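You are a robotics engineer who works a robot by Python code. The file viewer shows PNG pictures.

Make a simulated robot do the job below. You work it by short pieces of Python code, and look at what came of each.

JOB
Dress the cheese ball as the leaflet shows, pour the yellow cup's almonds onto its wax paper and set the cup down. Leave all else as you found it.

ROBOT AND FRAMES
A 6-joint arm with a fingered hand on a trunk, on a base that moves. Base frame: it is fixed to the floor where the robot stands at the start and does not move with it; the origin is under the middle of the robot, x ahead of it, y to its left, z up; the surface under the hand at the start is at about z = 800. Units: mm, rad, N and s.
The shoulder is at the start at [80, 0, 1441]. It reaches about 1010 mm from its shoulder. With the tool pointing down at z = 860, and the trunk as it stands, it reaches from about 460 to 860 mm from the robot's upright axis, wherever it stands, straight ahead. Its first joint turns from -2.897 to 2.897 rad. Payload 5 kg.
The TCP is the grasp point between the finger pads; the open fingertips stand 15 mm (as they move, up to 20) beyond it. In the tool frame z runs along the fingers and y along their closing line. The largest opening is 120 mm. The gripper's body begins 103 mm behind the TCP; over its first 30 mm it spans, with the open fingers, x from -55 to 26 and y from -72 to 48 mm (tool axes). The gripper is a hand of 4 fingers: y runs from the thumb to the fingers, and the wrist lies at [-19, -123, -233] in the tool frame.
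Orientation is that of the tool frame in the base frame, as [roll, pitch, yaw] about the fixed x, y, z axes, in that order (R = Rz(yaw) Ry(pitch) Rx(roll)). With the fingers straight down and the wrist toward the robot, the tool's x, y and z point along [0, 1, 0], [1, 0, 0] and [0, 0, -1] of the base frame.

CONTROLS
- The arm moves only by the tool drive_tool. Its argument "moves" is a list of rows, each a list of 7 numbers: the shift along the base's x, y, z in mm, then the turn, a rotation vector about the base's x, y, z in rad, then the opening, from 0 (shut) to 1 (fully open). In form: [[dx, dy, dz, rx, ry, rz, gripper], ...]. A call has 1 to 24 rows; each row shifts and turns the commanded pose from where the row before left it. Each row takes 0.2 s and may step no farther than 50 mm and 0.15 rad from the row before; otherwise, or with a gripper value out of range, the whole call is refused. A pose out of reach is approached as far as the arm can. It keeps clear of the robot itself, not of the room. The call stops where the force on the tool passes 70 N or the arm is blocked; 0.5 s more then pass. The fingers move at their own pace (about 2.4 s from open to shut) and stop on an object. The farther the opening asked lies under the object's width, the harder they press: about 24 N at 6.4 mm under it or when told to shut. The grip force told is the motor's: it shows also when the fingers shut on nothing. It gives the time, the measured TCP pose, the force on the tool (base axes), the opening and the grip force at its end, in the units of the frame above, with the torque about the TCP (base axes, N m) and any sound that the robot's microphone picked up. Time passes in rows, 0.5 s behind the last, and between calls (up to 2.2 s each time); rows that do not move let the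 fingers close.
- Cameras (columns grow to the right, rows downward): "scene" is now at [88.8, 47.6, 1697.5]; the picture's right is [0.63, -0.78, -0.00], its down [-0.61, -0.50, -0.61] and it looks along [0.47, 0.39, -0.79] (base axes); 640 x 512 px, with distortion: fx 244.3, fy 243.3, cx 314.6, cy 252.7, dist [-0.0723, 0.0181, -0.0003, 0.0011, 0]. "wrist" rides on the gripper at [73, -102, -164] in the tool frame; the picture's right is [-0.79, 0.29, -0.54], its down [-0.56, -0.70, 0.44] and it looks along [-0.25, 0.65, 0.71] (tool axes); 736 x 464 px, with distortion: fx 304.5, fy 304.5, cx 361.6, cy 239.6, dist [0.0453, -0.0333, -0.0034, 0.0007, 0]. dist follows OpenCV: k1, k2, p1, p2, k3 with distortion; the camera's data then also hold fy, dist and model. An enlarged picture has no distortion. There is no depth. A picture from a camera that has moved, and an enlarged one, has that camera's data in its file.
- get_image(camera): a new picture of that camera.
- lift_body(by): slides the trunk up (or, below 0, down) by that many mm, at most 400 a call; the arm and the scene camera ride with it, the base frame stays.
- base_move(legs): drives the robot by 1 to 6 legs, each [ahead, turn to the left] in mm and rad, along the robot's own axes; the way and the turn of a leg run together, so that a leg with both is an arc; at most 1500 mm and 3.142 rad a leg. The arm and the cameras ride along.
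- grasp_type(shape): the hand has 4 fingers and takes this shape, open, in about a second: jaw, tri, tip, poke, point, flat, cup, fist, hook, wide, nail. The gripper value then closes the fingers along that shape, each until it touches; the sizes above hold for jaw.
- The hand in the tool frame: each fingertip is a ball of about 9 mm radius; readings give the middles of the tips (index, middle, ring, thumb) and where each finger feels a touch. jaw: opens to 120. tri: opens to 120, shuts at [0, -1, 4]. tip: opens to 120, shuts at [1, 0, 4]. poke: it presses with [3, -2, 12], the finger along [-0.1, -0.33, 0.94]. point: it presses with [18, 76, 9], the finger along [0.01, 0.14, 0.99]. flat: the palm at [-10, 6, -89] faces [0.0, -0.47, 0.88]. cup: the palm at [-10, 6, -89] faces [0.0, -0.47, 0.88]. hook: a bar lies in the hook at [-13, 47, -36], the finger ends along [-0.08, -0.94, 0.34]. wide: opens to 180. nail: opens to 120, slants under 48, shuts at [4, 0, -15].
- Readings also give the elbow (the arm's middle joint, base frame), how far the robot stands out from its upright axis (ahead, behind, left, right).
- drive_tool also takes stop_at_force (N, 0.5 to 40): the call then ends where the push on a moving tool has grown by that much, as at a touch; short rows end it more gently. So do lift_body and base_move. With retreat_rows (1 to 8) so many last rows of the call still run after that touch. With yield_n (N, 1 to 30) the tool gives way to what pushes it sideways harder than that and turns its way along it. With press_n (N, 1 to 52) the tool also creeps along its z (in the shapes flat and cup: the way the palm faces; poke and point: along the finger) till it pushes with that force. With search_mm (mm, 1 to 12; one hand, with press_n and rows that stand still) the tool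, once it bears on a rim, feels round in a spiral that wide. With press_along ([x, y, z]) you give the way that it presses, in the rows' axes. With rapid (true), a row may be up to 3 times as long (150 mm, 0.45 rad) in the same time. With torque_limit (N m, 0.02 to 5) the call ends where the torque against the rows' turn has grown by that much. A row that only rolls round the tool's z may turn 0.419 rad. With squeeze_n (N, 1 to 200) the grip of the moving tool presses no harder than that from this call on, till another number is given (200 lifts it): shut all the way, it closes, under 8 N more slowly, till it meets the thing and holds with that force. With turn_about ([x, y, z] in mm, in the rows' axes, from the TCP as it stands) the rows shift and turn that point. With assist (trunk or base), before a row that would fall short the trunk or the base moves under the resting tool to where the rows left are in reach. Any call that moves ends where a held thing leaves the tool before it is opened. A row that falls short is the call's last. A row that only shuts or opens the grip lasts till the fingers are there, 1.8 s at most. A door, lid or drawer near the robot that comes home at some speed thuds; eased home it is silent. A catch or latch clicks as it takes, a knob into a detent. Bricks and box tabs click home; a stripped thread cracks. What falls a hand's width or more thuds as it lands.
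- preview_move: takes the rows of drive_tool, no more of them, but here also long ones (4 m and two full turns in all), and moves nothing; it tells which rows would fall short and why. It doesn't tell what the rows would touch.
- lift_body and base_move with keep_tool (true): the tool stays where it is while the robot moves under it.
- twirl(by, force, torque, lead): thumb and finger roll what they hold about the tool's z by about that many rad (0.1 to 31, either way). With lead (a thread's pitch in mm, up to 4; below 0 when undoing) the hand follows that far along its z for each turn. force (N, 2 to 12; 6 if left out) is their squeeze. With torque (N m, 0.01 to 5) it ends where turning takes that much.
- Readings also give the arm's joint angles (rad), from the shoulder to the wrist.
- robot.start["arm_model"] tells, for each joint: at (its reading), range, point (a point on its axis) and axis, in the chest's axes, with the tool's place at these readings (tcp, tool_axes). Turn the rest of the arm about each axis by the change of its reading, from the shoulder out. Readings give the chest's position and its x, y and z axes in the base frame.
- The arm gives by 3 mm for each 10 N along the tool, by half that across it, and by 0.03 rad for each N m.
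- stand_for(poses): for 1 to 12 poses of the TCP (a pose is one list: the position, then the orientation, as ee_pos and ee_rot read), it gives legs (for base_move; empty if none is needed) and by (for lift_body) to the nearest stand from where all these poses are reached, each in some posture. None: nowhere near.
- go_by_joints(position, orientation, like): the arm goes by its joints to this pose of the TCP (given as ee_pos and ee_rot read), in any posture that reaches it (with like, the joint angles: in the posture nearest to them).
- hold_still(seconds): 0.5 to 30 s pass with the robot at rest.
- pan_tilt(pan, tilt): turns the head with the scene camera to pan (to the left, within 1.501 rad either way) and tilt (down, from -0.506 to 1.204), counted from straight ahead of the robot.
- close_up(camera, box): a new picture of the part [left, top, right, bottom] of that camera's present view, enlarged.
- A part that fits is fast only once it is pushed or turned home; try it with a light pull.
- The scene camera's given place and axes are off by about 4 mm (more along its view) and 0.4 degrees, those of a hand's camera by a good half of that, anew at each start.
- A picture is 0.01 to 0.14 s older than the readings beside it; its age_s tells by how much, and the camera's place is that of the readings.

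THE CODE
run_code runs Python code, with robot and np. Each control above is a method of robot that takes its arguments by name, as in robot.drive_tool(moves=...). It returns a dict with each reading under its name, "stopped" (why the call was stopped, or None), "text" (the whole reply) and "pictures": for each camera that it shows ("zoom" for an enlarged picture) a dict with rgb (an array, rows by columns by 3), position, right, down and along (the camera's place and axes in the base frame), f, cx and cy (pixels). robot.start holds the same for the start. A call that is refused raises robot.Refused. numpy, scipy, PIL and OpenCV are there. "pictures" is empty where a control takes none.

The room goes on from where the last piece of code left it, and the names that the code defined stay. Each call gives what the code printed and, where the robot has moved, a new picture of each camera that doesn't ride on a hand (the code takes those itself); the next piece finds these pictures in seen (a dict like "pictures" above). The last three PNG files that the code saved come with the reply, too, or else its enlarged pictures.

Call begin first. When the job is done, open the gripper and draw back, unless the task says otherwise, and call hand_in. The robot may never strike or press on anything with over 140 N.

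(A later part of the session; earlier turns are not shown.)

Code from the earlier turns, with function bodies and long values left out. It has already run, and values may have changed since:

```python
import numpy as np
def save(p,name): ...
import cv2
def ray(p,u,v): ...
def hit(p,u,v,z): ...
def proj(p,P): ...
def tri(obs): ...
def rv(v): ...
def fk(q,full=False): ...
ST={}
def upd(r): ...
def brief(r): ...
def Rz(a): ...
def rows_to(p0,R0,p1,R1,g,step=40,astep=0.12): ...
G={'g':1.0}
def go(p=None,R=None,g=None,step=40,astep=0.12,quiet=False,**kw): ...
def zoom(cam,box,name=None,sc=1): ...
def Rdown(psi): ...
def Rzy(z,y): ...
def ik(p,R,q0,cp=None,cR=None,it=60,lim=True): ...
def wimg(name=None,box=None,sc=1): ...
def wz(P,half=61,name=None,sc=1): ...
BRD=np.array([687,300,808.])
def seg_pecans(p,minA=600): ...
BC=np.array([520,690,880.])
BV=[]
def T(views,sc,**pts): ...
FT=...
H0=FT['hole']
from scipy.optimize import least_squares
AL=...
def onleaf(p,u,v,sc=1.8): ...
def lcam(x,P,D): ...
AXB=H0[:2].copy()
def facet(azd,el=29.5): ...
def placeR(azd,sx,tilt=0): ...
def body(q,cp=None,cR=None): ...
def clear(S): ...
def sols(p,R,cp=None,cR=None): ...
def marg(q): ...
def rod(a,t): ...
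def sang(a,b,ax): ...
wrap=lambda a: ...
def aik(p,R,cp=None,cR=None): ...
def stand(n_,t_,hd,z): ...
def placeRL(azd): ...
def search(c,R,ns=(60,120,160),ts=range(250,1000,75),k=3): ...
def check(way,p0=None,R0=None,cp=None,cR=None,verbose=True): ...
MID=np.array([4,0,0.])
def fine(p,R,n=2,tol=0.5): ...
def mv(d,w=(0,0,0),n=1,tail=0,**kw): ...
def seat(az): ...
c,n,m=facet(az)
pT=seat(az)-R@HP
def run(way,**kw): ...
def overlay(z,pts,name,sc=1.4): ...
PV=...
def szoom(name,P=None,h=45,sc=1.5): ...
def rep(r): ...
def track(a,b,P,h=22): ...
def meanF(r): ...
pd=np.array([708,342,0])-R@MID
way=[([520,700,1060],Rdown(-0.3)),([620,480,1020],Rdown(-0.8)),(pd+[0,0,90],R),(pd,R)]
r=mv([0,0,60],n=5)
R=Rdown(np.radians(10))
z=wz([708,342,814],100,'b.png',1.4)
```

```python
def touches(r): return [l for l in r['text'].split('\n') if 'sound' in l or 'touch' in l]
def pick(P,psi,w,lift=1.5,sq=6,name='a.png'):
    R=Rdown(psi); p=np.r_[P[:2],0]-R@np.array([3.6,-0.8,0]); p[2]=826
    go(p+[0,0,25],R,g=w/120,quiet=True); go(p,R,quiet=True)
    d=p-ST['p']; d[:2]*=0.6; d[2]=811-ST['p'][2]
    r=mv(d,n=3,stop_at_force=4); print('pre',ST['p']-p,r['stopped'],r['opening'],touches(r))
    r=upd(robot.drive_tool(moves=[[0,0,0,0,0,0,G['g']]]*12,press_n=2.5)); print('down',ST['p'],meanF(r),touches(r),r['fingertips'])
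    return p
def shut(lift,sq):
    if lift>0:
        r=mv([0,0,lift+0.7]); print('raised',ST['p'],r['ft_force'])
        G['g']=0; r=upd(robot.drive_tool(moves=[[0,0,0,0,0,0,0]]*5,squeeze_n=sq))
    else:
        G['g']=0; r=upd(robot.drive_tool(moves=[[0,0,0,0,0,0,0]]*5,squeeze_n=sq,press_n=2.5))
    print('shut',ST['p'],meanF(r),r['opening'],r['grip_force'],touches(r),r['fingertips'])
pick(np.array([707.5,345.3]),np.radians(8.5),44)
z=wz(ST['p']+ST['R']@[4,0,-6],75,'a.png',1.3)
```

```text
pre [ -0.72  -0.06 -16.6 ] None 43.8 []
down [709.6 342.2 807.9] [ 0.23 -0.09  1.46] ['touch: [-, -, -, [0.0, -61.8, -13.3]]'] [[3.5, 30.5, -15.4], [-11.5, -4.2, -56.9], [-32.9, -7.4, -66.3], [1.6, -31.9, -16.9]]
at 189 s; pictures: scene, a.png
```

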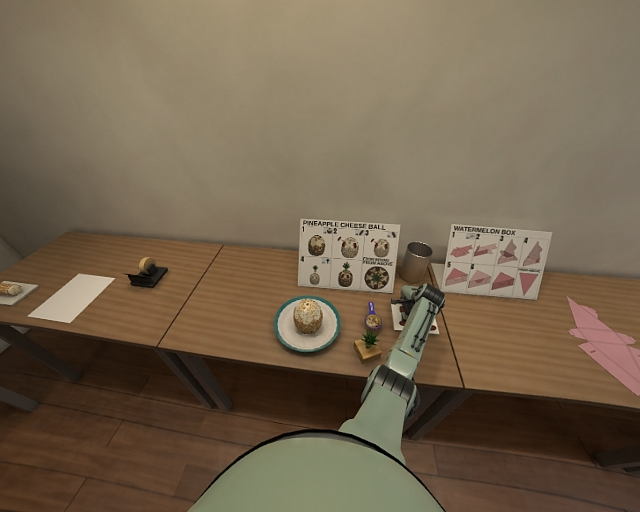

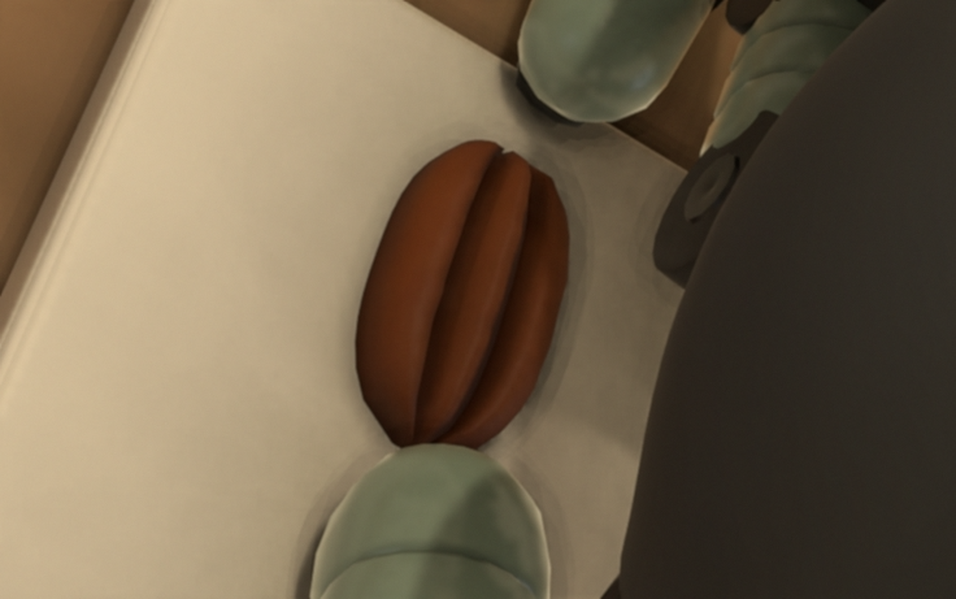

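```python
shut(0.2,6)
z=wz(ST['p']+ST['R']@[4,0,-6],75,'a.png',1.3)
r=mv([0,0,24],n=4); brief(r); print(r['fingertips'])
z=wz(ST['p']+ST['R']@[4,0,-6],75,'b.png',1.3)
```

```text
raised [709.6 342.2 807.9] [0.3, -0.5, 1.7]
shut [709.6 342.2 808.3] [0.03 0.04 1.97] 27.4 5.9 ['touch: [[3.9, 17.0, -8.0], -, -, [3.4, -17.7, -7.7]]'] [[4.1, 21.9, -14.8], [-10.7, -2.6, -68.2], [-33.3, -6.4, -76.1], [2.8, -25.7, -16.0]]
t 192.2 stop None pos [708.6, 342.7, 832.8] rot [3.139, -0.001, 1.718] F [-0.4, -1.4, -0.4] open 27.3 gf 5.7 q [0.494, 0.653, 0.0, 1.068, 0.264, -1.127, -0.44]
    touch: [[4.8, 17.1, -6.8], -, -, [3.3, -17.6, -7.0]]
    joints allow a turn about the tool's z of: [1.571, -0.698]
[[4.0, 22.1, -13.9], [-11.3, -3.0, -68.8], [-33.1, -6.6, -76.9], [2.8, -25.7, -16.0]]
at 192 s; pictures: scene, a.png, b.png
```

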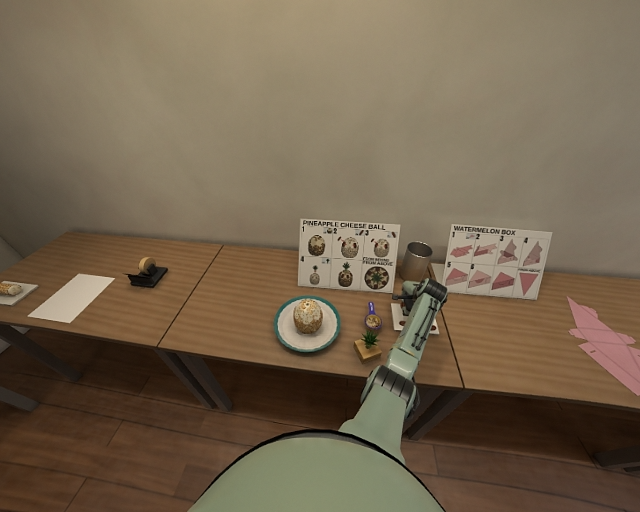

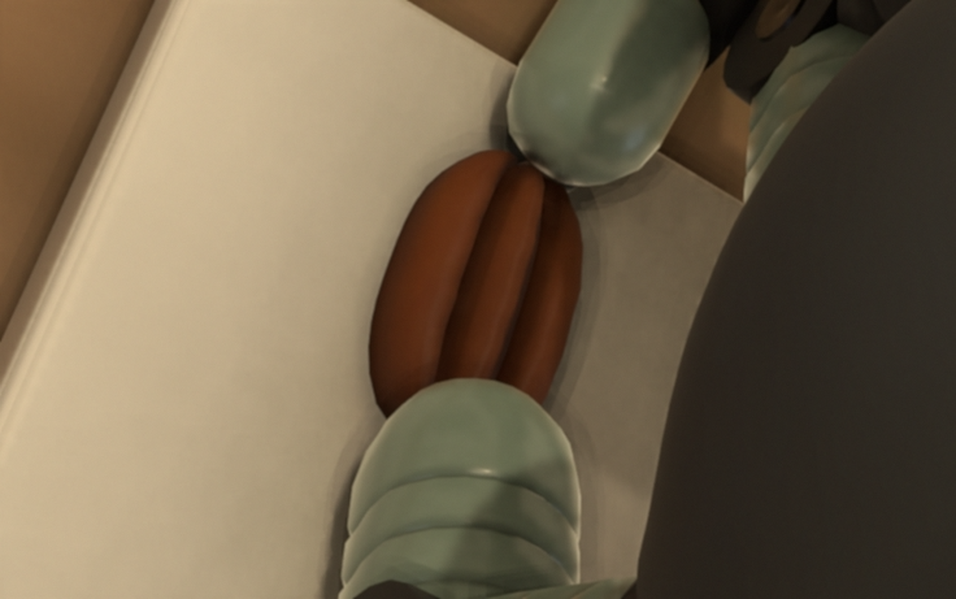

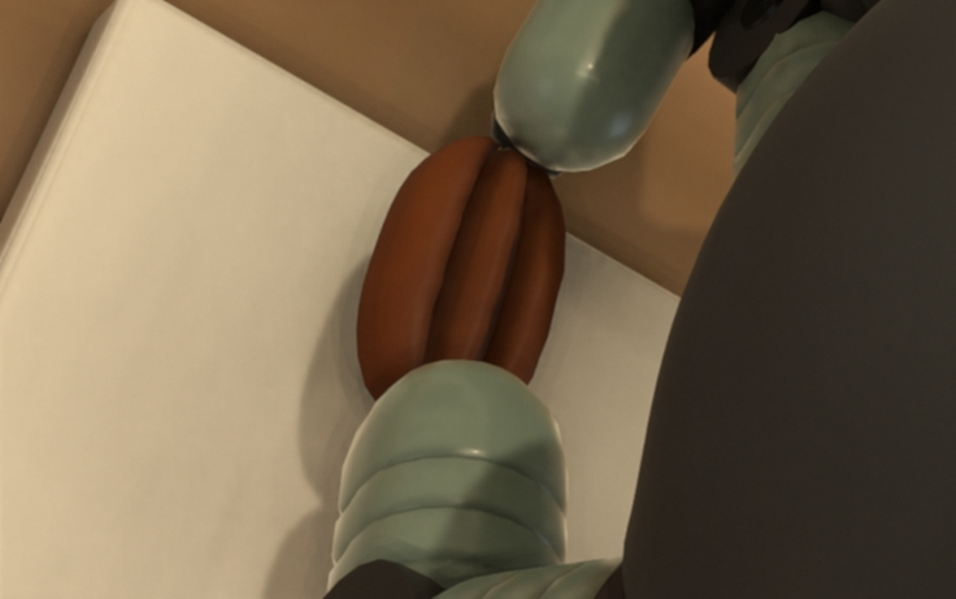

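```python
def placeRL(azd,sy=-1):
    c,n,m=facet(azd); return Rzy(-n,sy*m)
for az in (192,132,252):
    for sy in (1,-1):
        for dz in (-100,0,100):
            cp=ST['cp']+[0,0,dz]
            for q in aik(facet(az)[0],placeRL(az,sy),cp): print(az,sy,dz,q,round(marg(q),2),clear(body(q,cp)))
FEAT={**FT,**AL}
def nrm0(X):
    d=X-np.r_[H0[:2],0]; r=np.hypot(*d[:2]); er=np.r_[d[:2]/max(r,1e-6),0]
    el=np.radians(np.interp(r,[0,11,18,28,33,40,47],[90,80,68,48,34,29,20])); return er*np.cos(el)+np.array([0,0,np.sin(el)])
BP=np.zeros(3)   # ball dx,dy,dyaw
def bx(X,bp=None):
    bp=BP if bp is None else bp; c=np.r_[H0[:2],0]; return (np.atleast_2d(X)-c)@Rz(bp[2]).T+c+[bp[0],bp[1],0]
def patch(p,X,e1,e2,h,res=0.2):
    g=np.arange(-h,h+1e-6,res); P=X+g[None,:,None]*e1+g[:,None,None]*e2; uv=proj(p,P.reshape(-1,3)).reshape(len(g),len(g),2).astype('float32')
    if uv.min()<0 or uv[...,0].max()>p['rgb'].shape[1]-1 or uv[...,1].max()>p['rgb'].shape[0]-1: return None
    im=cv2.remap(p['rgb'],uv[...,0],uv[...,1],cv2.INTER_LINEAR).astype('float32')+4
    l=np.log(im); return (l-cv2.GaussianBlur(l,(0,0),14)).astype('float32')
def match(z,srch=6):
    out=[]
    for k,X in FEAT.items():
        nn=nrm0(X); e1=np.cross(nn,[0.3,0.9,0.1]); e1/=np.linalg.norm(e1); e2=np.cross(nn,e1)
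        Xn=bx(X)[0]; Rb=Rz(BP[2]); v=z['position']-Xn; v/=np.linalg.norm(v)
        if v@(Rb@nn)<0.35: continue
        B=patch(z,Xn,Rb@e1,Rb@e2,6+srch)
        if B is None: continue
        best=(0,)
        for p in BV:
            v=p['position']-X; v/=np.linalg.norm(v)
            if v@nn<0.4: continue
            A=patch(p,X,e1,e2,6)
            if A is None: continue
            _,mx,_,l=cv2.minMaxLoc(cv2.matchTemplate(B,A,cv2.TM_CCOEFF_NORMED))
            if mx>best[0]: best=(mx,l)
        if best[0]>0.62:
            Y=Xn+Rb@e1*(best[1][0]*.2-srch)+Rb@e2*(best[1][1]*.2-srch); out.append((k,X,proj(z,Y)[0],best[0]))
    return out
def locate(zs,srch=6,yaw=True,setit=True):
    global BP,AXB
    ms=[(z,m) for z in zs for m in match(z,srch)]
    if len(ms)<2: print('too few',len(ms)); return
    def f(x):
        return np.r_[np.concatenate([(proj(z,bx(m[1],x))[0]-m[2])*np.linalg.norm(z['position']-m[1])/z['f'] for z,m in ms]),(x[2]-BP[2])*(10 if yaw else 1000)]
    s=least_squares(f,BP,loss='soft_l1',f_scale=0.5); print('ball',s.x[:2],'yaw deg',np.degrees(s.x[2]).round(1),'n',len(ms),[m[0] for z,m in ms],'med res',np.median(np.abs(s.fun)).round(2))
    if setit: BP=s.x; AXB=H0[:2]+BP[:2]
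    return s.x
for b in BV: locate([b],setit=False)
locate(PV,setit=False)
```

```text
192 1 -100 [-0.3  -0.24  0.    2.12 -1.11 -0.37  1.03] 0.44 {'leaf': 291, 'ball': 25, 'crown': 138, 'tin': 515, 'table': 62}
192 1 0 [-0.3  -0.26  0.    1.84 -1.92 -0.35  1.9 ] 0.72 {'leaf': 291, 'ball': 25, 'crown': 138, 'tin': 515, 'table': 62}
192 1 100 [-0.3  -0.2   0.    1.49 -2.44 -0.53  2.47] 0.42 {'leaf': 291, 'ball': 25, 'crown': 138, 'tin': 515, 'table': 62}
192 -1 -100 [-0.29  0.33  0.    2.17 -0.15 -2.11 -2.92] -0.1 {'leaf': 281, 'ball': 25, 'crown': 157, 'tin': 525, 'table': 71}
192 -1 0 [-0.29  0.17  0.    2.04 -0.13 -1.82 -2.87] 0.13 {'leaf': 281, 'ball': 25, 'crown': 157, 'tin': 525, 'table': 71}
192 -1 100 [-0.29  0.07  0.    1.84 -0.13 -1.53 -2.84] 0.17 {'leaf': 281, 'ball': 25, 'crown': 157, 'tin': 525, 'table': 71}
132 1 -100 [-0.71  0.39  0.    1.36 -1.74 -1.76  1.36] 0.25 {'leaf': 245, 'ball': 25, 'crown': 218, 'tin': 558, 'table': 28}
132 1 0 [-0.71  0.42  0.    1.02 -1.68 -1.8   1.67] 0.21 {'leaf': 245, 'ball': 25, 'crown': 218, 'tin': 558, 'table': 27}
132 -1 -100 [-0.48  0.63  0.    1.62 -0.51 -2.18 -1.89] -0.17 {'leaf': 232, 'ball': 25, 'crown': 220, 'tin': 541, 'table': 71}
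132 -1 0 [-0.48  0.52  0.    1.49 -0.45 -1.97 -1.77] 0.04 {'leaf': 232, 'ball': 25, 'crown': 220, 'tin': 541, 'table': 71}
132 -1 100 [-0.48  0.47  0.    1.28 -0.42 -1.73 -1.65] 0.28 {'leaf': 232, 'ball': 25, 'crown': 220, 'tin': 541, 'table': 71}
252 1 -100 [ 0.39  0.2   0.    1.64  1.66 -1.38 -1.32] 0.63 {'leaf': 246, 'ball': 25, 'crown': -23, 'tin': 396, 'table': 28}
252 1 0 [ 0.39  0.2   0.    1.35  1.71 -1.41 -1.61] 0.59 {'leaf': 246, 'ball': 25, 'crown': -22, 'tin': 405, 'table': 27}
252 1 100 [ 0.39  0.29  0.    0.91  1.75 -1.47 -1.96] 0.54 {'leaf': 246, 'ball': 25, 'crown': -22, 'tin': 395, 'table': 30}
252 -1 -100 [ 0.11  0.43  0.    2.    0.46 -2.19  2.32] -0.18 {'leaf': 256, 'ball': 25, 'crown': 56, 'tin': 411, 'table': 71}
252 -1 0 [ 0.11  0.28  0.    1.87  0.4  -1.95  2.2 ] 0.06 {'leaf': 256, 'ball': 25, 'crown': 56, 'tin': 411, 'table': 71}
252 -1 100 [ 0.11  0.2   0.    1.68  0.37 -1.69  2.09] 0.32 {'leaf': 256, 'ball': 25, 'crown': 56, 'tin': 411, 'table': 71}
ball [0. 0.] yaw deg 0.0 n 17 ['hole', 'A', 'B', 'C', 'H', 'I', 'J', 'K', 'M1', 'M2', 'M3', 'M4', 'M5', 'M6', 'M7', 'M9', 'M10'] med res 0.0
ball [-0.01  0.  ] yaw deg 0.0 n 24 ['hole', 'A', 'B', 'C', 'D', 'E', 'F', 'G', 'H', 'I', 'J', 'K', 'L', 'M1', 'M2', 'M3', 'M4', 'M5', 'M6', 'M7', 'M9', 'M10', 'M12', 'M14'] med res 0.0
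ball [-0.01 -0.04] yaw deg -0.1 n 19 ['hole', 'A', 'B', 'D', 'E', 'F', 'G', 'H', 'I', 'K', 'L', 'M1', 'M3', 'M4', 'M6', 'M7', 'M9', 'M12', 'M14'] med res 0.04
too few 1
at 192 s; pictures: none, as the robot has not moved
```

```python
go(ST['p']+[0,0,90],quiet=True); brief(robot.lift_body(by=110)); print(ST['cp'])
BP=np.array([1.7,-1.8,0]); AXB=H0[:2]+BP[:2]
HP=np.array([3.7,-0.5,-5.0])   # pecan base centre, camera terms
def target(az):
    global c,n,m,R,pT
    a=az+np.degrees(BP[2]); c,n,m=facet(a); R=placeRL(a); pT=c-R@HP
target(132)
way=[([600,560,1040],Rdown(0.6)),([520,720,1040],Rdown(1.4)),(pT+80*n+[0,0,20],R),(pT+35*n,R)]
if check(way):
    run(way,step=25,astep=0.1); brief(ST['r'])
    z=wz(c,100); locate([z]); target(132); overlay(z,{**{k:bx(X) for k,X in FEAT.items()},'seat':c},'a.png')
```

```text
t 195.2 stop None pos [708.3, 342.9, 1032.3] rot [3.141, -0.001, 1.719] F [-0.6, -0.6, 0.0] open 26.5 gf 5.8 q [0.494, 0.695, 0.0, 1.26, 0.243, -1.354, -0.377]
    touch: [[3.5, 17.3, -7.2], -, -, [2.2, -18.3, -7.1]]
[ -87.1  441.3 1462.2]
  seg [ 600.  560. 1040.] marg 0.41 jump 0.04 {'leaf': 162, 'ball': 177, 'crown': 166, 'tin': 195, 'table': 249} [ 0.21  0.46  0.    1.7   0.33 -1.6  -0.47]
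  seg [ 520.  720. 1040.] marg 0.23 jump 0.03 {'leaf': 209, 'ball': 122, 'crown': 171, 'tin': 352, 'table': 256} [-0.01  0.52  0.    1.6   0.6  -1.78 -0.92]
  seg [451.3 761.8 963. ] marg 0.08 jump 0.07 {'leaf': 250, 'ball': 106, 'crown': 240, 'tin': 494, 'table': 128} [-0.59  0.5   0.    1.36 -0.43 -1.88 -1.6 ]
  seg [477.5  732.69 920.84] marg 0.13 jump 0.01 {'leaf': 249, 'ball': 51, 'crown': 245, 'tin': 565, 'table': 86} [-0.53  0.48  0.    1.27 -0.42 -1.75 -1.61]
t 204.4 stop None pos [478.4, 733.8, 919.2] rot [-2.086, 0.002, -2.409] F [0.2, 0.2, 0.8] open 26.5 gf 6.7 q [-0.524, 0.482, 0.0, 1.269, -0.414, -1.745, -1.614]
    touch: [[4.2, 17.4, -5.7], -, -, [2.2, -18.7, -7.1]]
    joints allow a turn about the tool's z of: [2.967, -0.698]
ball [0.95 0.16] yaw deg 1.0 n 12 ['A', 'B', 'C', 'D', 'E', 'J', 'K', 'M1', 'M2', 'M6', 'M9', 'M14'] med res 0.31
at 204 s; pictures: scene, a.png
```

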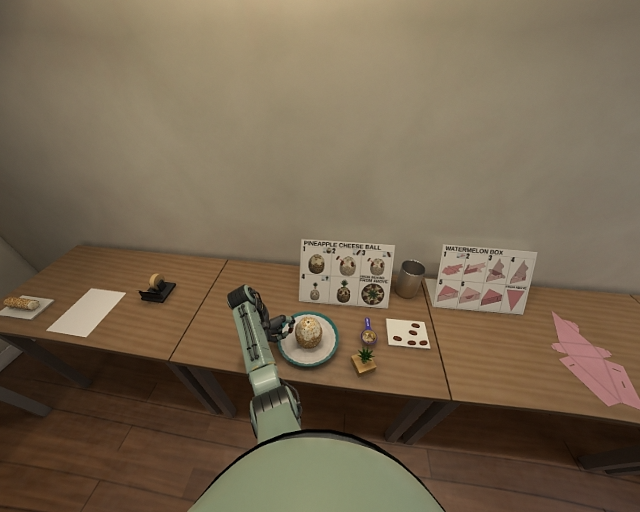

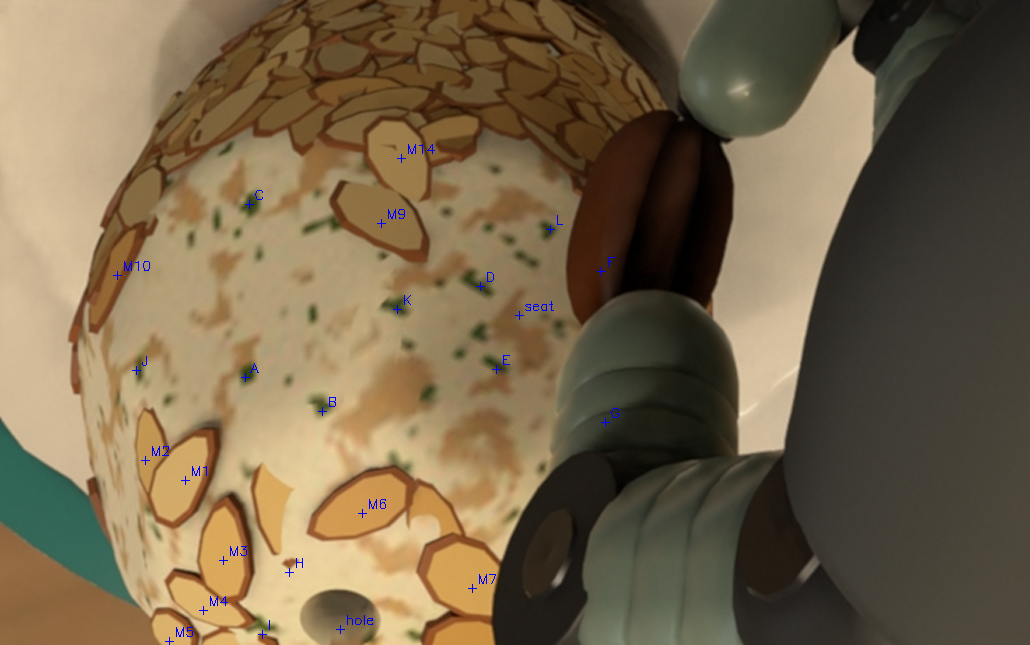

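```python
s=robot.get_image(camera='scene')['pictures']['scene']; uv=proj(s,BC)[0]; BOX=np.r_[uv-[45,36],uv+[45,36]]; REF=zoom('scene',BOX)
r=go(pT+14*n,R,step=7,quiet=True); z=wz(c,100); locate([z]); target(132)
r=go(pT+5*n,R,step=3,quiet=True,stop_at_force=2.5); rep(r)
for f in (2,3,4.3):
    r=robot.drive_tool(moves=[[0,0,0,0,0,0,0]]*12,press_n=f); rep(r)
    b=zoom('scene',BOX,'b.png',1.5); print(f,track(REF,b,H0,30))
z=wz(c,80); locate([z],setit=False); overlay(z,{**{k:bx(X) for k,X in FEAT.items()},'seat':c},'a.png')
```

```text
ball [ 3.52 -2.83] yaw deg 1.1 n 12 ['A', 'B', 'C', 'D', 'J', 'K', 'M1', 'M2', 'M6', 'M9', 'M10', 'M14'] med res 0.12
t 206.7 stop None tool-off [-2.01  1.5  -4.47] Ftool [-0.55  0.65 -0.14] open 26.5 gf 6.4
    touch: [[4.4, 17.9, -5.6], -, -, [2.0, -17.9, -6.7]]
t 209.3 stop None tool-off [-1.19  1.15 -3.66] Ftool [-0.68  0.71 -0.44] open 25.8 gf 6.3
    mean force: [-0.43, 1.14, 1.24]
    touch: [[4.1, 15.8, -6.1], -, -, [2.4, -18.2, -6.3]]
2 (np.int64(1), np.int64(0), 0.86)
t 211.9 stop None tool-off [-0.37  1.44 -2.33] Ftool [ 0.26 -1.88 -2.76] open 27.6 gf 6.8
    mean force: [-1.08, 1.23, 2.93]
    touch: [[5.4, 16.8, -7.1], -, -, [2.3, -18.1, -7.1]]
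3 (np.int64(1), np.int64(0), 0.85)
t 214.5 stop None tool-off [-0.45  1.26 -2.02] Ftool [-1.6  -2.06 -4.48] open 27.7 gf 6.5
    mean force: [-0.96, 1.63, 4.37]
    touch: [[5.3, 17.2, -6.4], -, -, [3.1, -18.1, -6.9]]
4.3 (np.int64(1), np.int64(-1), 0.84)
ball [ 3.26 -3.83] yaw deg 0.9 n 6 ['A', 'B', 'C', 'K', 'M9', 'M14'] med res 0.1
at 215 s; pictures: scene, b.png, a.png
```

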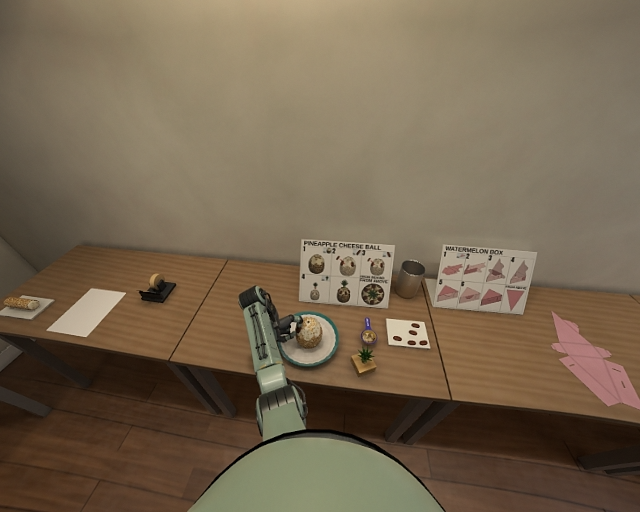

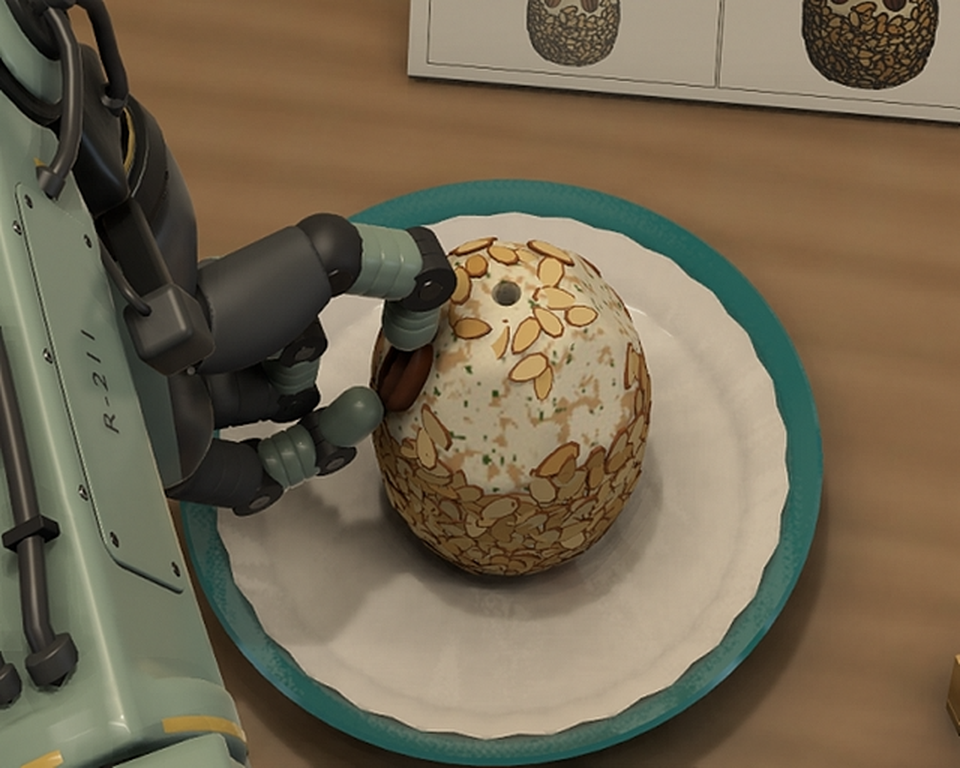

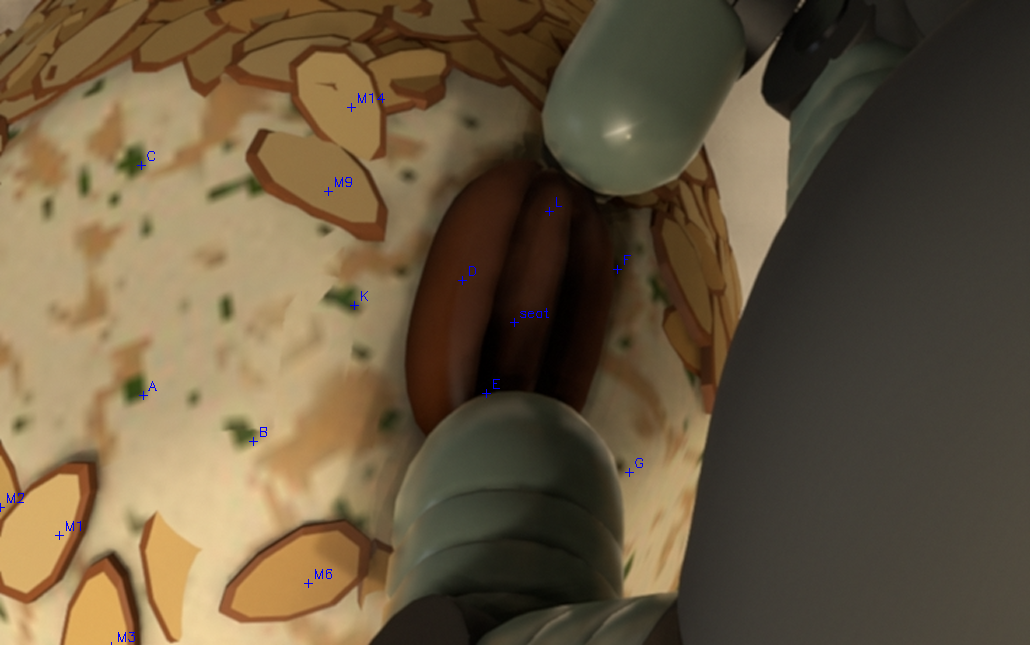

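```python
for k in range(12):
    r=mv(n*0.6,tail=5); F=R.T@meanF(r); print(k,R.T@(ST['p']-pT),F,r['opening'],touches(r),r['stopped'])
    if F[2]>0.55: break
z=wz(c,80,'a.png',1.4)
```

```text
0 [-0.52  1.21 -2.14] [-1.08 -1.43 -2.74] 27.4 ['touch: [[5.6, 17.0, -7.7], -, -, [2.0, -18.3, -6.4]]'] None
1 [-0.52  1.37 -2.21] [-2.05 -2.2  -1.2 ] 27.3 ['touch: [[5.2, 16.7, -7.5], -, -, [2.3, -17.9, -7.1]]'] None
2 [-0.71  1.79 -2.55] [ 0.14 -0.02 -0.52] 27.3 ['touch: [[4.8, 16.5, -7.5], -, -, [2.8, -17.1, -6.1]]'] None
3 [ 0.17  0.87 -4.17] [ 0.01 -0.25  0.12] 27.6 ['touch: [[4.4, 16.7, -7.5], -, -, [2.0, -18.5, -6.9]]'] None
4 [ 0.17  0.87 -4.17] [ 0.27 -0.04  0.14] 28.0 ['touch: [[6.7, 18.0, -6.8], -, -, [3.2, -17.8, -7.2]]'] None
5 [-0.89  0.84 -4.31] [ 0.38  0.05 -0.03] 28.0 ['touch: [[6.1, 16.7, -6.9], -, -, [3.1, -17.2, -7.1]]'] None
6 [-1.08  1.17 -4.7 ] [ 0.2   0.04 -0.27] 28.0 ['touch: [[5.9, 17.7, -6.7], -, -, [2.9, -17.9, -6.7]]'] None
7 [-0.4   1.56 -6.  ] [-0.06  0.31 -0.1 ] 27.2 ['touch: [[6.1, 15.6, -6.9], -, -, [3.2, -19.3, -6.8]]'] None
8 [-0.67  2.21 -6.13] [-0.01  0.16  0.21] 27.2 ['touch: [[6.3, 16.7, -6.7], -, -, [2.9, -19.3, -7.3]]'] None
9 [ 0.04  3.78 -7.9 ] [-0.02  0.2   0.23] 27.5 ['touch: [[6.4, 15.7, -7.1], -, -, [3.3, -17.6, -6.7]]'] None
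10 [-0.82  2.45 -8.19] [ 0.05  0.22 -0.06] 27.5 ['touch: [[6.0, 15.9, -6.5], -, -, [2.9, -17.5, -7.2]]'] None
11 [ 0.17  1.93 -8.29] [ 0.23 -0.18 -0.03] 27.5 ['touch: [[5.5, 16.2, -6.6], -, -, [3.0, -18.1, -7.2]]'] None
at 230 s; pictures: scene, a.png
```

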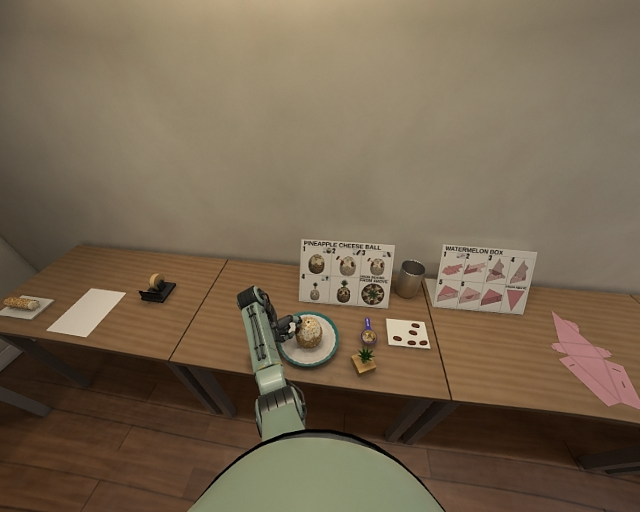

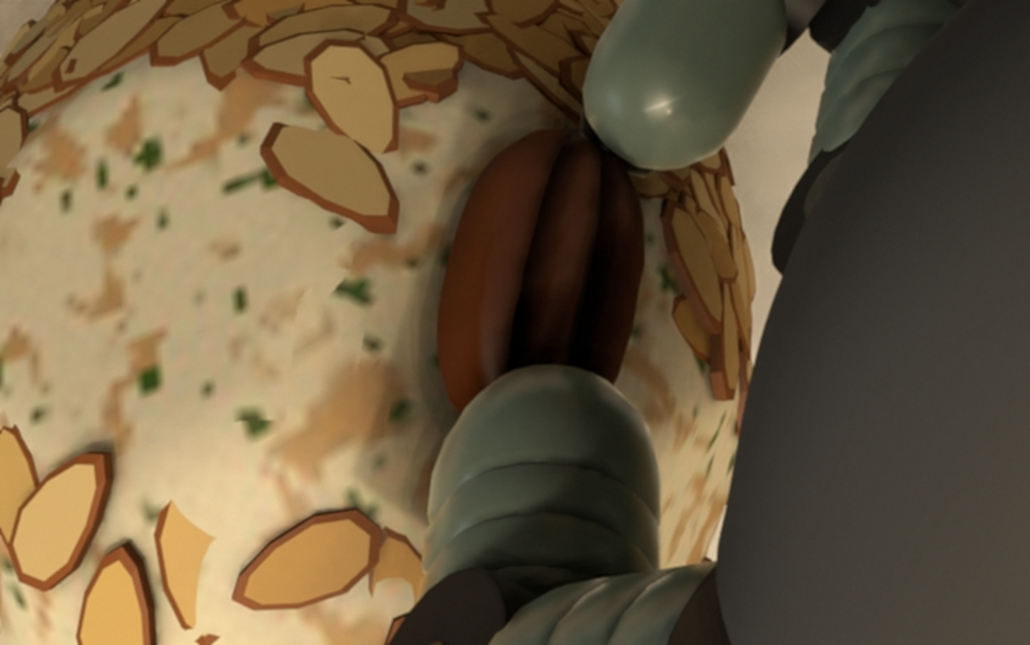

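```python
d=R.T@(ST['p']-pT); r=mv(R@np.array([-d[0],-d[1]*0.7,3.0]),n=2); rep(r)
r=robot.drive_tool(moves=[[0,0,0,0,0,0,0]]*22,press_n=4.5); rep(r)
r=mv(n*0.8,tail=3); rep(r)
za=wz(c,80,'a.png',1.4)
G['g']=32.5/120; r=mv([0,0,0],tail=4); rep(r); print(r['fingertips'])
zb=wz(c,80,'b.png',1.4); b=zoom('scene',BOX,'c.png',1.5); print(track(REF,b,H0,30))
```

```text
t 230.8 stop None tool-off [-0.76  0.95 -3.92] Ftool [-1.11  0.45 -0.6 ] open 27.5 gf 3.3
    touch: [[5.9, 15.5, -6.7], -, -, [3.3, -17.4, -6.9]]
t 235.4 stop None tool-off [-0.3  -1.7  -1.66] Ftool [-1.57 -2.1  -5.64] open 26.6 gf 5.8
    mean force: [-1.44, 1.98, 3.54]
    touch: [[6.2, 16.5, -7.6], -, -, [4.1, -18.2, -6.8]]
t 236.3 stop None tool-off [-0.52 -1.73 -1.61] Ftool [ 1.15 -0.91 -3.48] open 26.6 gf 5.4
    mean force: [-2.2, 1.29, 3.03]
    touch: [[6.9, 16.6, -7.3], -, -, [3.7, -18.4, -7.3]]
t 238.9 stop None tool-off [-0.57 -1.57 -2.09] Ftool [-0.23 -0.48  0.45] open 32.7 gf 0.0
    mean force: [-0.2, 0.1, 0.19]
[[3.1, 24.9, -15.6], [-10.5, -3.5, -55.9], [-33.3, -7.1, -66.2], [3.2, -26.7, -15.8]]
(np.int64(2), np.int64(0), 0.81)
at 239 s; pictures: scene, a.png, b.png, c.png
```

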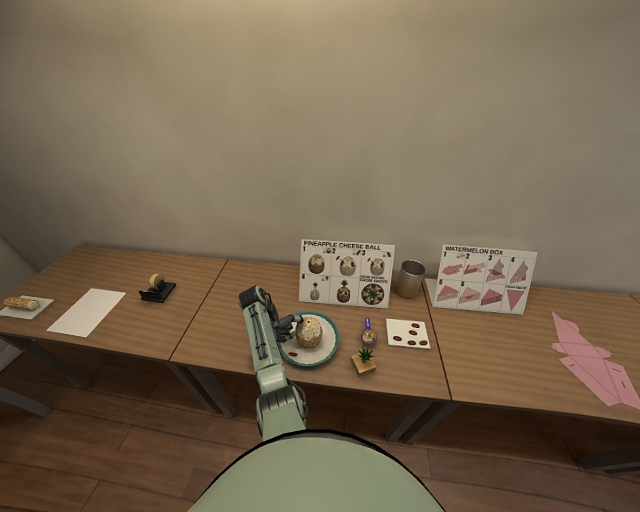

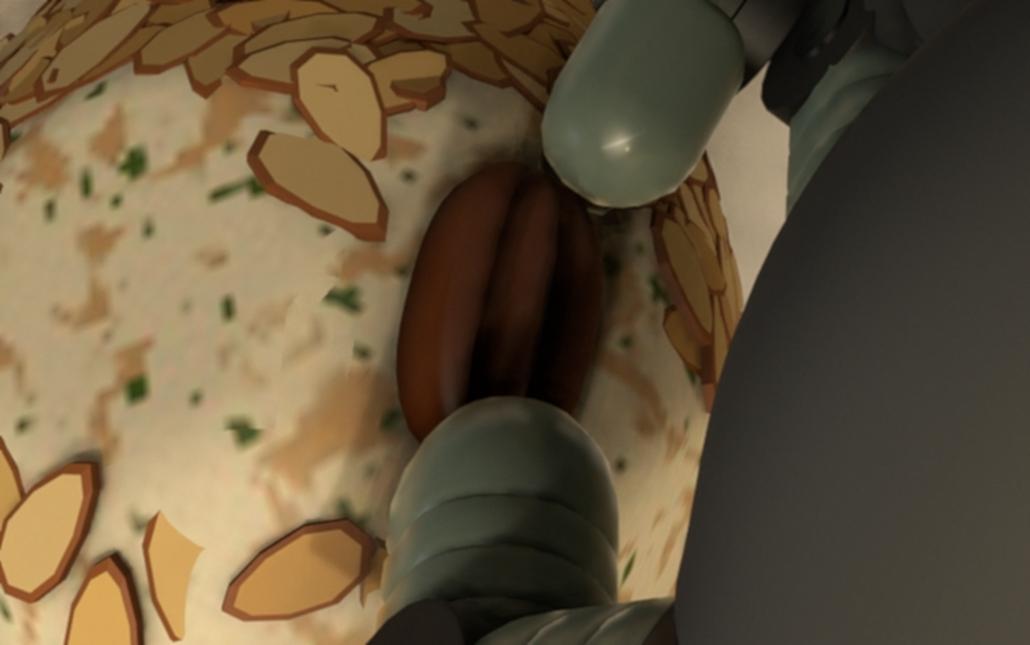

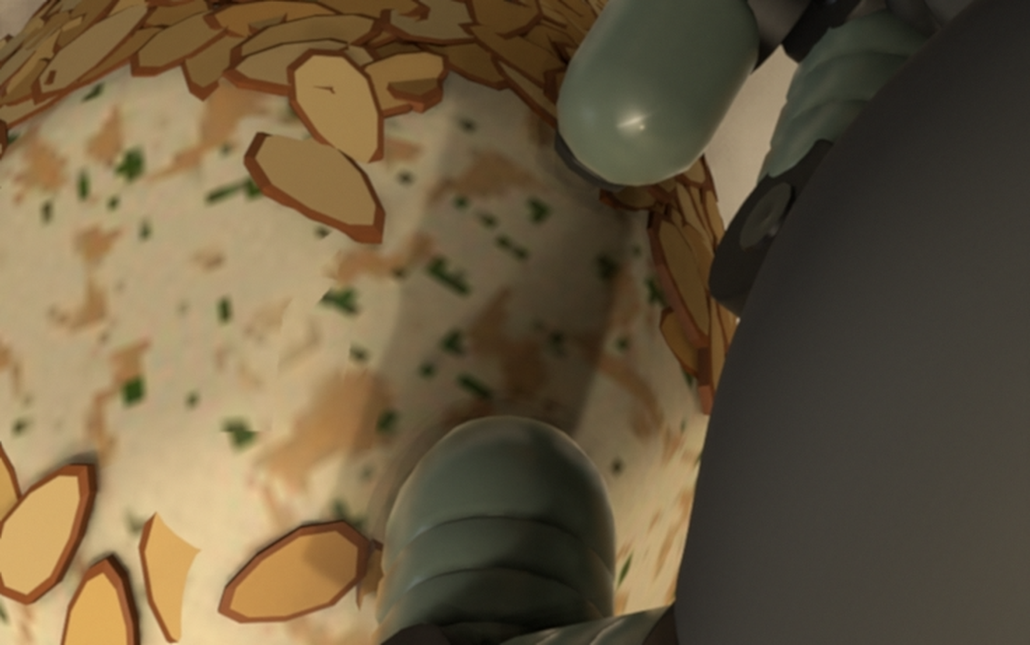

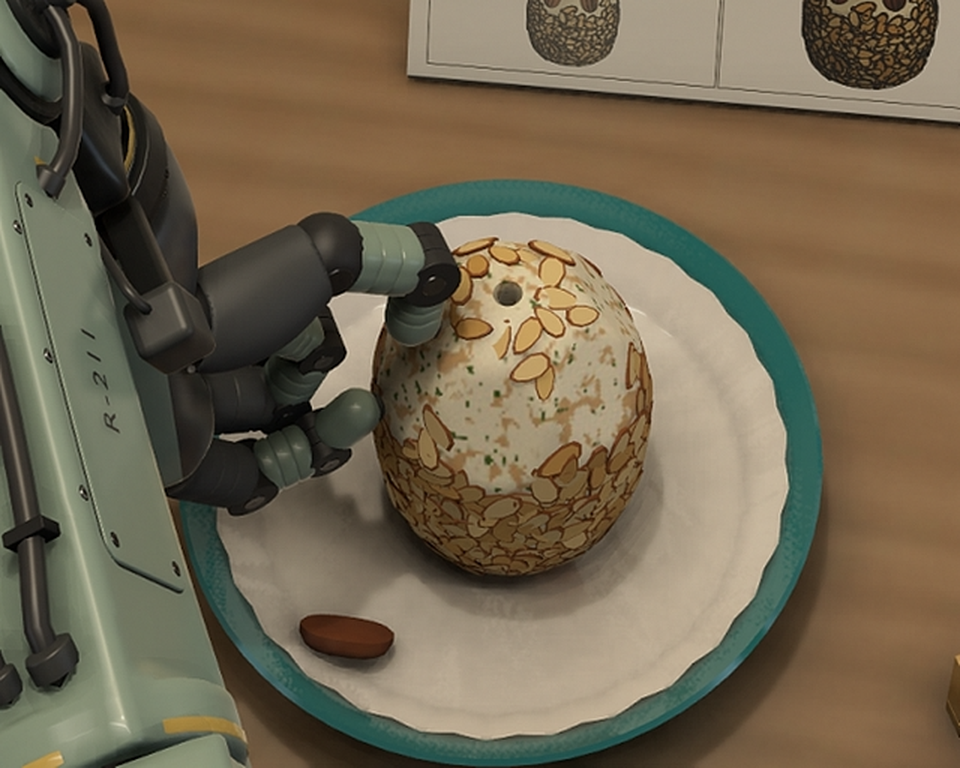

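```python
FP=hit(b,347/1.5,636/1.5,815); print(FP)
way=[(ST['p']+50*n+[0,0,10],R),([470,720,1020],Rdown(1.2)),([430,690,990],Rdown(0.2))]
if check(way):
    run(way,step=25,astep=0.1); brief(ST['r'])
    F1=wz(FP,61,'a.png',1.3); z=wz(BC,130,'b.png',1.3); locate([z])
    go([440,740,960],Rdown(-0.5)); F2=wz(FP,61,'c.png',1.3)
```

```text
[436.96 715.01 815.  ]
  seg [469.19 741.6  940.62] marg 0.2 jump 0.01 {'leaf': 226, 'ball': 23, 'crown': 218, 'tin': 532, 'table': 71} [-0.55  0.48  0.    1.33 -0.42 -1.81 -1.64]
  seg [ 470.  720. 1020.] marg 0.12 jump 0.07 {'leaf': 267, 'ball': 75, 'crown': 231, 'tin': 538, 'table': 105} [-0.05  0.34  0.    1.84  0.5  -1.72 -0.71]
  seg [430. 690. 990.] marg 0.29 jump 0.07 {'leaf': 280, 'ball': 96, 'crown': 215, 'tin': 528, 'table': 206} [-0.28  0.08  0.    2.1  -0.19 -1.56  0.26]
t 246.3 stop None pos [430.0, 689.5, 991.2] rot [3.139, -0.001, 1.766] F [-0.4, 0.0, 0.2] open 32.7 gf 0.0 q [-0.281, 0.086, 0.0, 2.105, -0.195, -1.569, 0.265]
    joints allow a turn about the tool's z of: [1.047, -1.571]
ball [ 4.68 -4.  ] yaw deg 1.1 n 15 ['A', 'B', 'C', 'D', 'E', 'F', 'G', 'J', 'K', 'L', 'M1', 'M2', 'M7', 'M9', 'M14'] med res 0.07
t 248.0 stop None pos [440.2, 742.8, 960.7] rot [3.142, -0.002, 1.068] F [0.7, 0.4, -0.6] open 32.7 gf 0.0 q [-0.525, 0.262, 0.0, 1.77, -0.623, -1.768, 1.063]
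    joints allow a turn about the tool's z of: [0.349, -2.618]
at 248 s; pictures: scene, a.png, b.png, c.png
```

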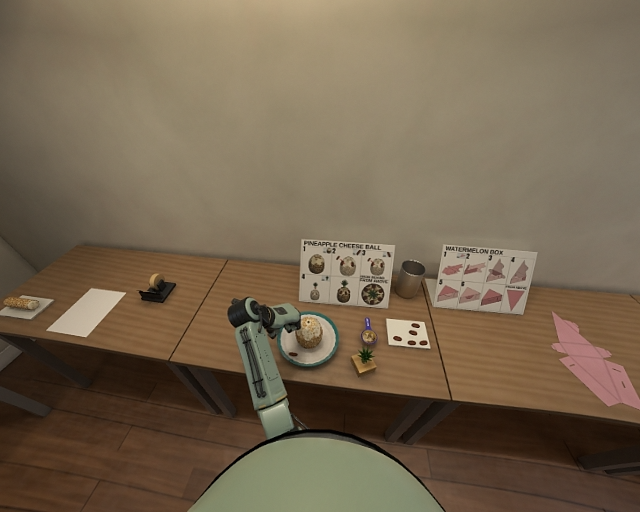

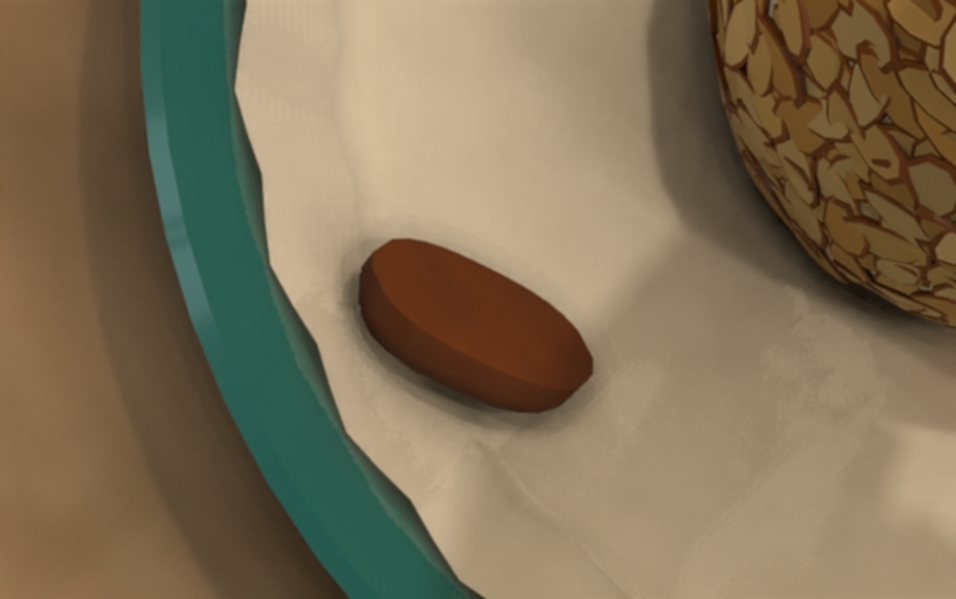

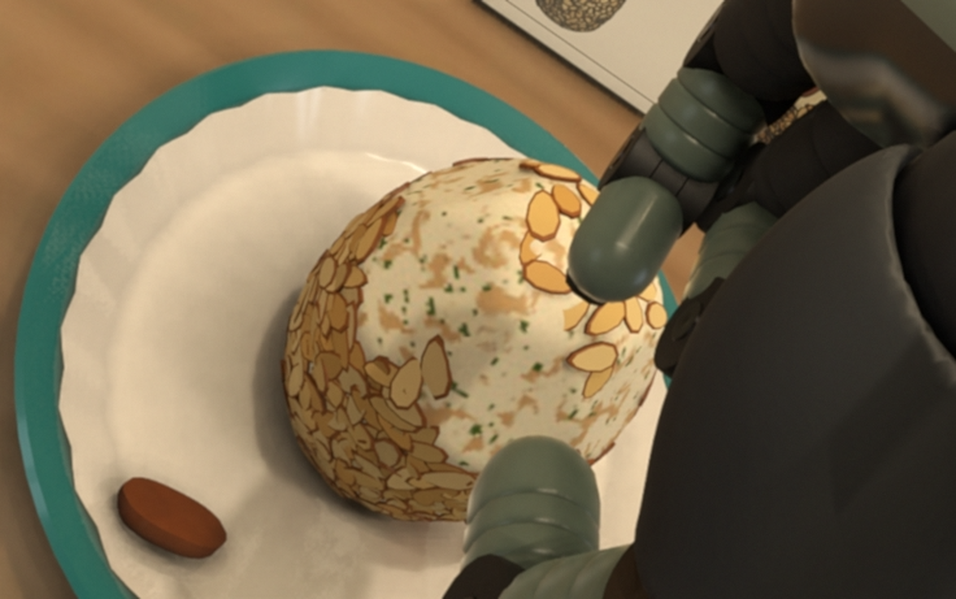

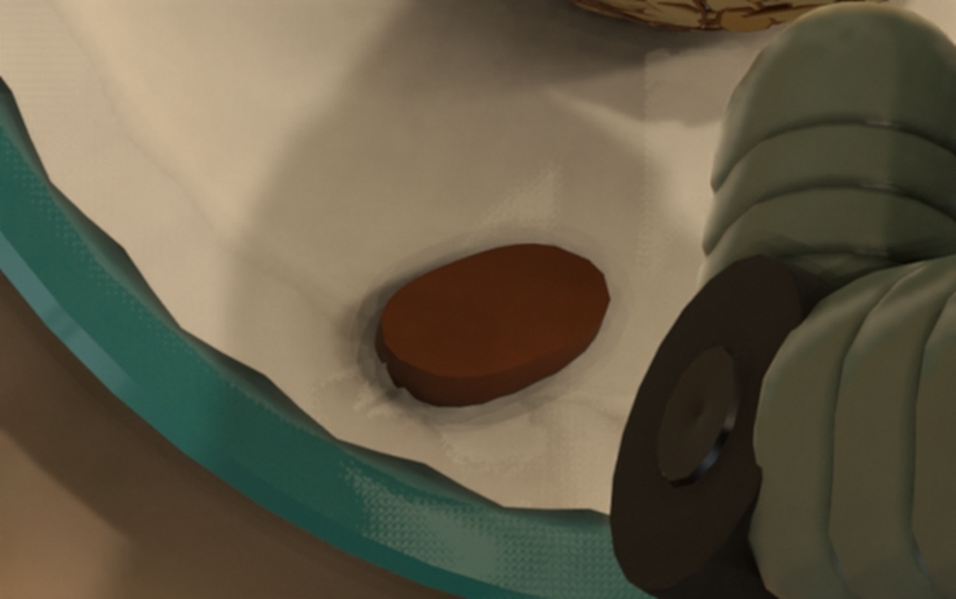

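```python
CR=np.array([492,452,855.]); CU=np.array([603,447,825.])
way=[([450,690,1020],Rdown(0.0)),([450,480,1000],Rdown(-0.5))]
check(way); run(way); C1=wz((CR+CU)/2,130,'a.png',1.5)
way=[([520,340,980],Rdown(0.9))]
check(way); run(way); C2=wz((CR+CU)/2,130,'b.png',1.5)
go([610,300,920],Rdown(0.0)); z=wz(BRD,130,'c.png',1.0)
def findp(z,zc=813.8):
    o=[]
    for d in seg_pecans(z): 
        P=np.array([hit(z,u,v,zc) for u,v in d['c']])[:,:2].astype('float32'); e=cv2.fitEllipse(P)
        if 17<e[1][0]<25 and 32<e[1][1]<40: o.append((hit(z,*d['uv'],zc),e[2])); print(o[-1],np.round(e[1],1))
    return o
findp(z);
```

```text
seg [ 450.  690. 1020.] marg 0.24 jump 0.04 {'leaf': 285, 'ball': 72, 'crown': 221, 'tin': 519, 'table': 177} [-0.31  0.17  0.    2.08 -0.32 -1.68  0.42]
  seg [ 450.  480. 1000.] marg 0.31 jump 0.03 {'leaf': 306, 'ball': 120, 'crown': 125, 'tin': 426, 'table': 216} [ 0.07  0.04  0.    2.19 -0.39 -1.68  0.52]
  seg [520. 340. 980.] marg 0.21 jump 0.12 {'leaf': 291, 'ball': 191, 'crown': 114, 'tin': 327, 'table': 197} [ 0.7   0.41  0.    1.6   0.65 -1.79 -1.14]
t 256.2 stop None pos [609.5, 301.5, 919.0] rot [-3.137, -0.004, 1.568] F [-0.7, 0.3, 0.4] open 32.7 gf 0.0 q [0.59, 0.391, 0.0, 1.445, 0.218, -1.234, -0.353]
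    joints allow a turn about the tool's z of: [2.094, -1.396]
(array([642.39, 332.29, 813.8 ]), 6.275306701660156) [21.1 35.1]
(array([691.79, 273.01, 813.8 ]), 3.168750047683716) [21.9 35.2]
at 256 s; pictures: scene, a.png, b.png, c.png
```

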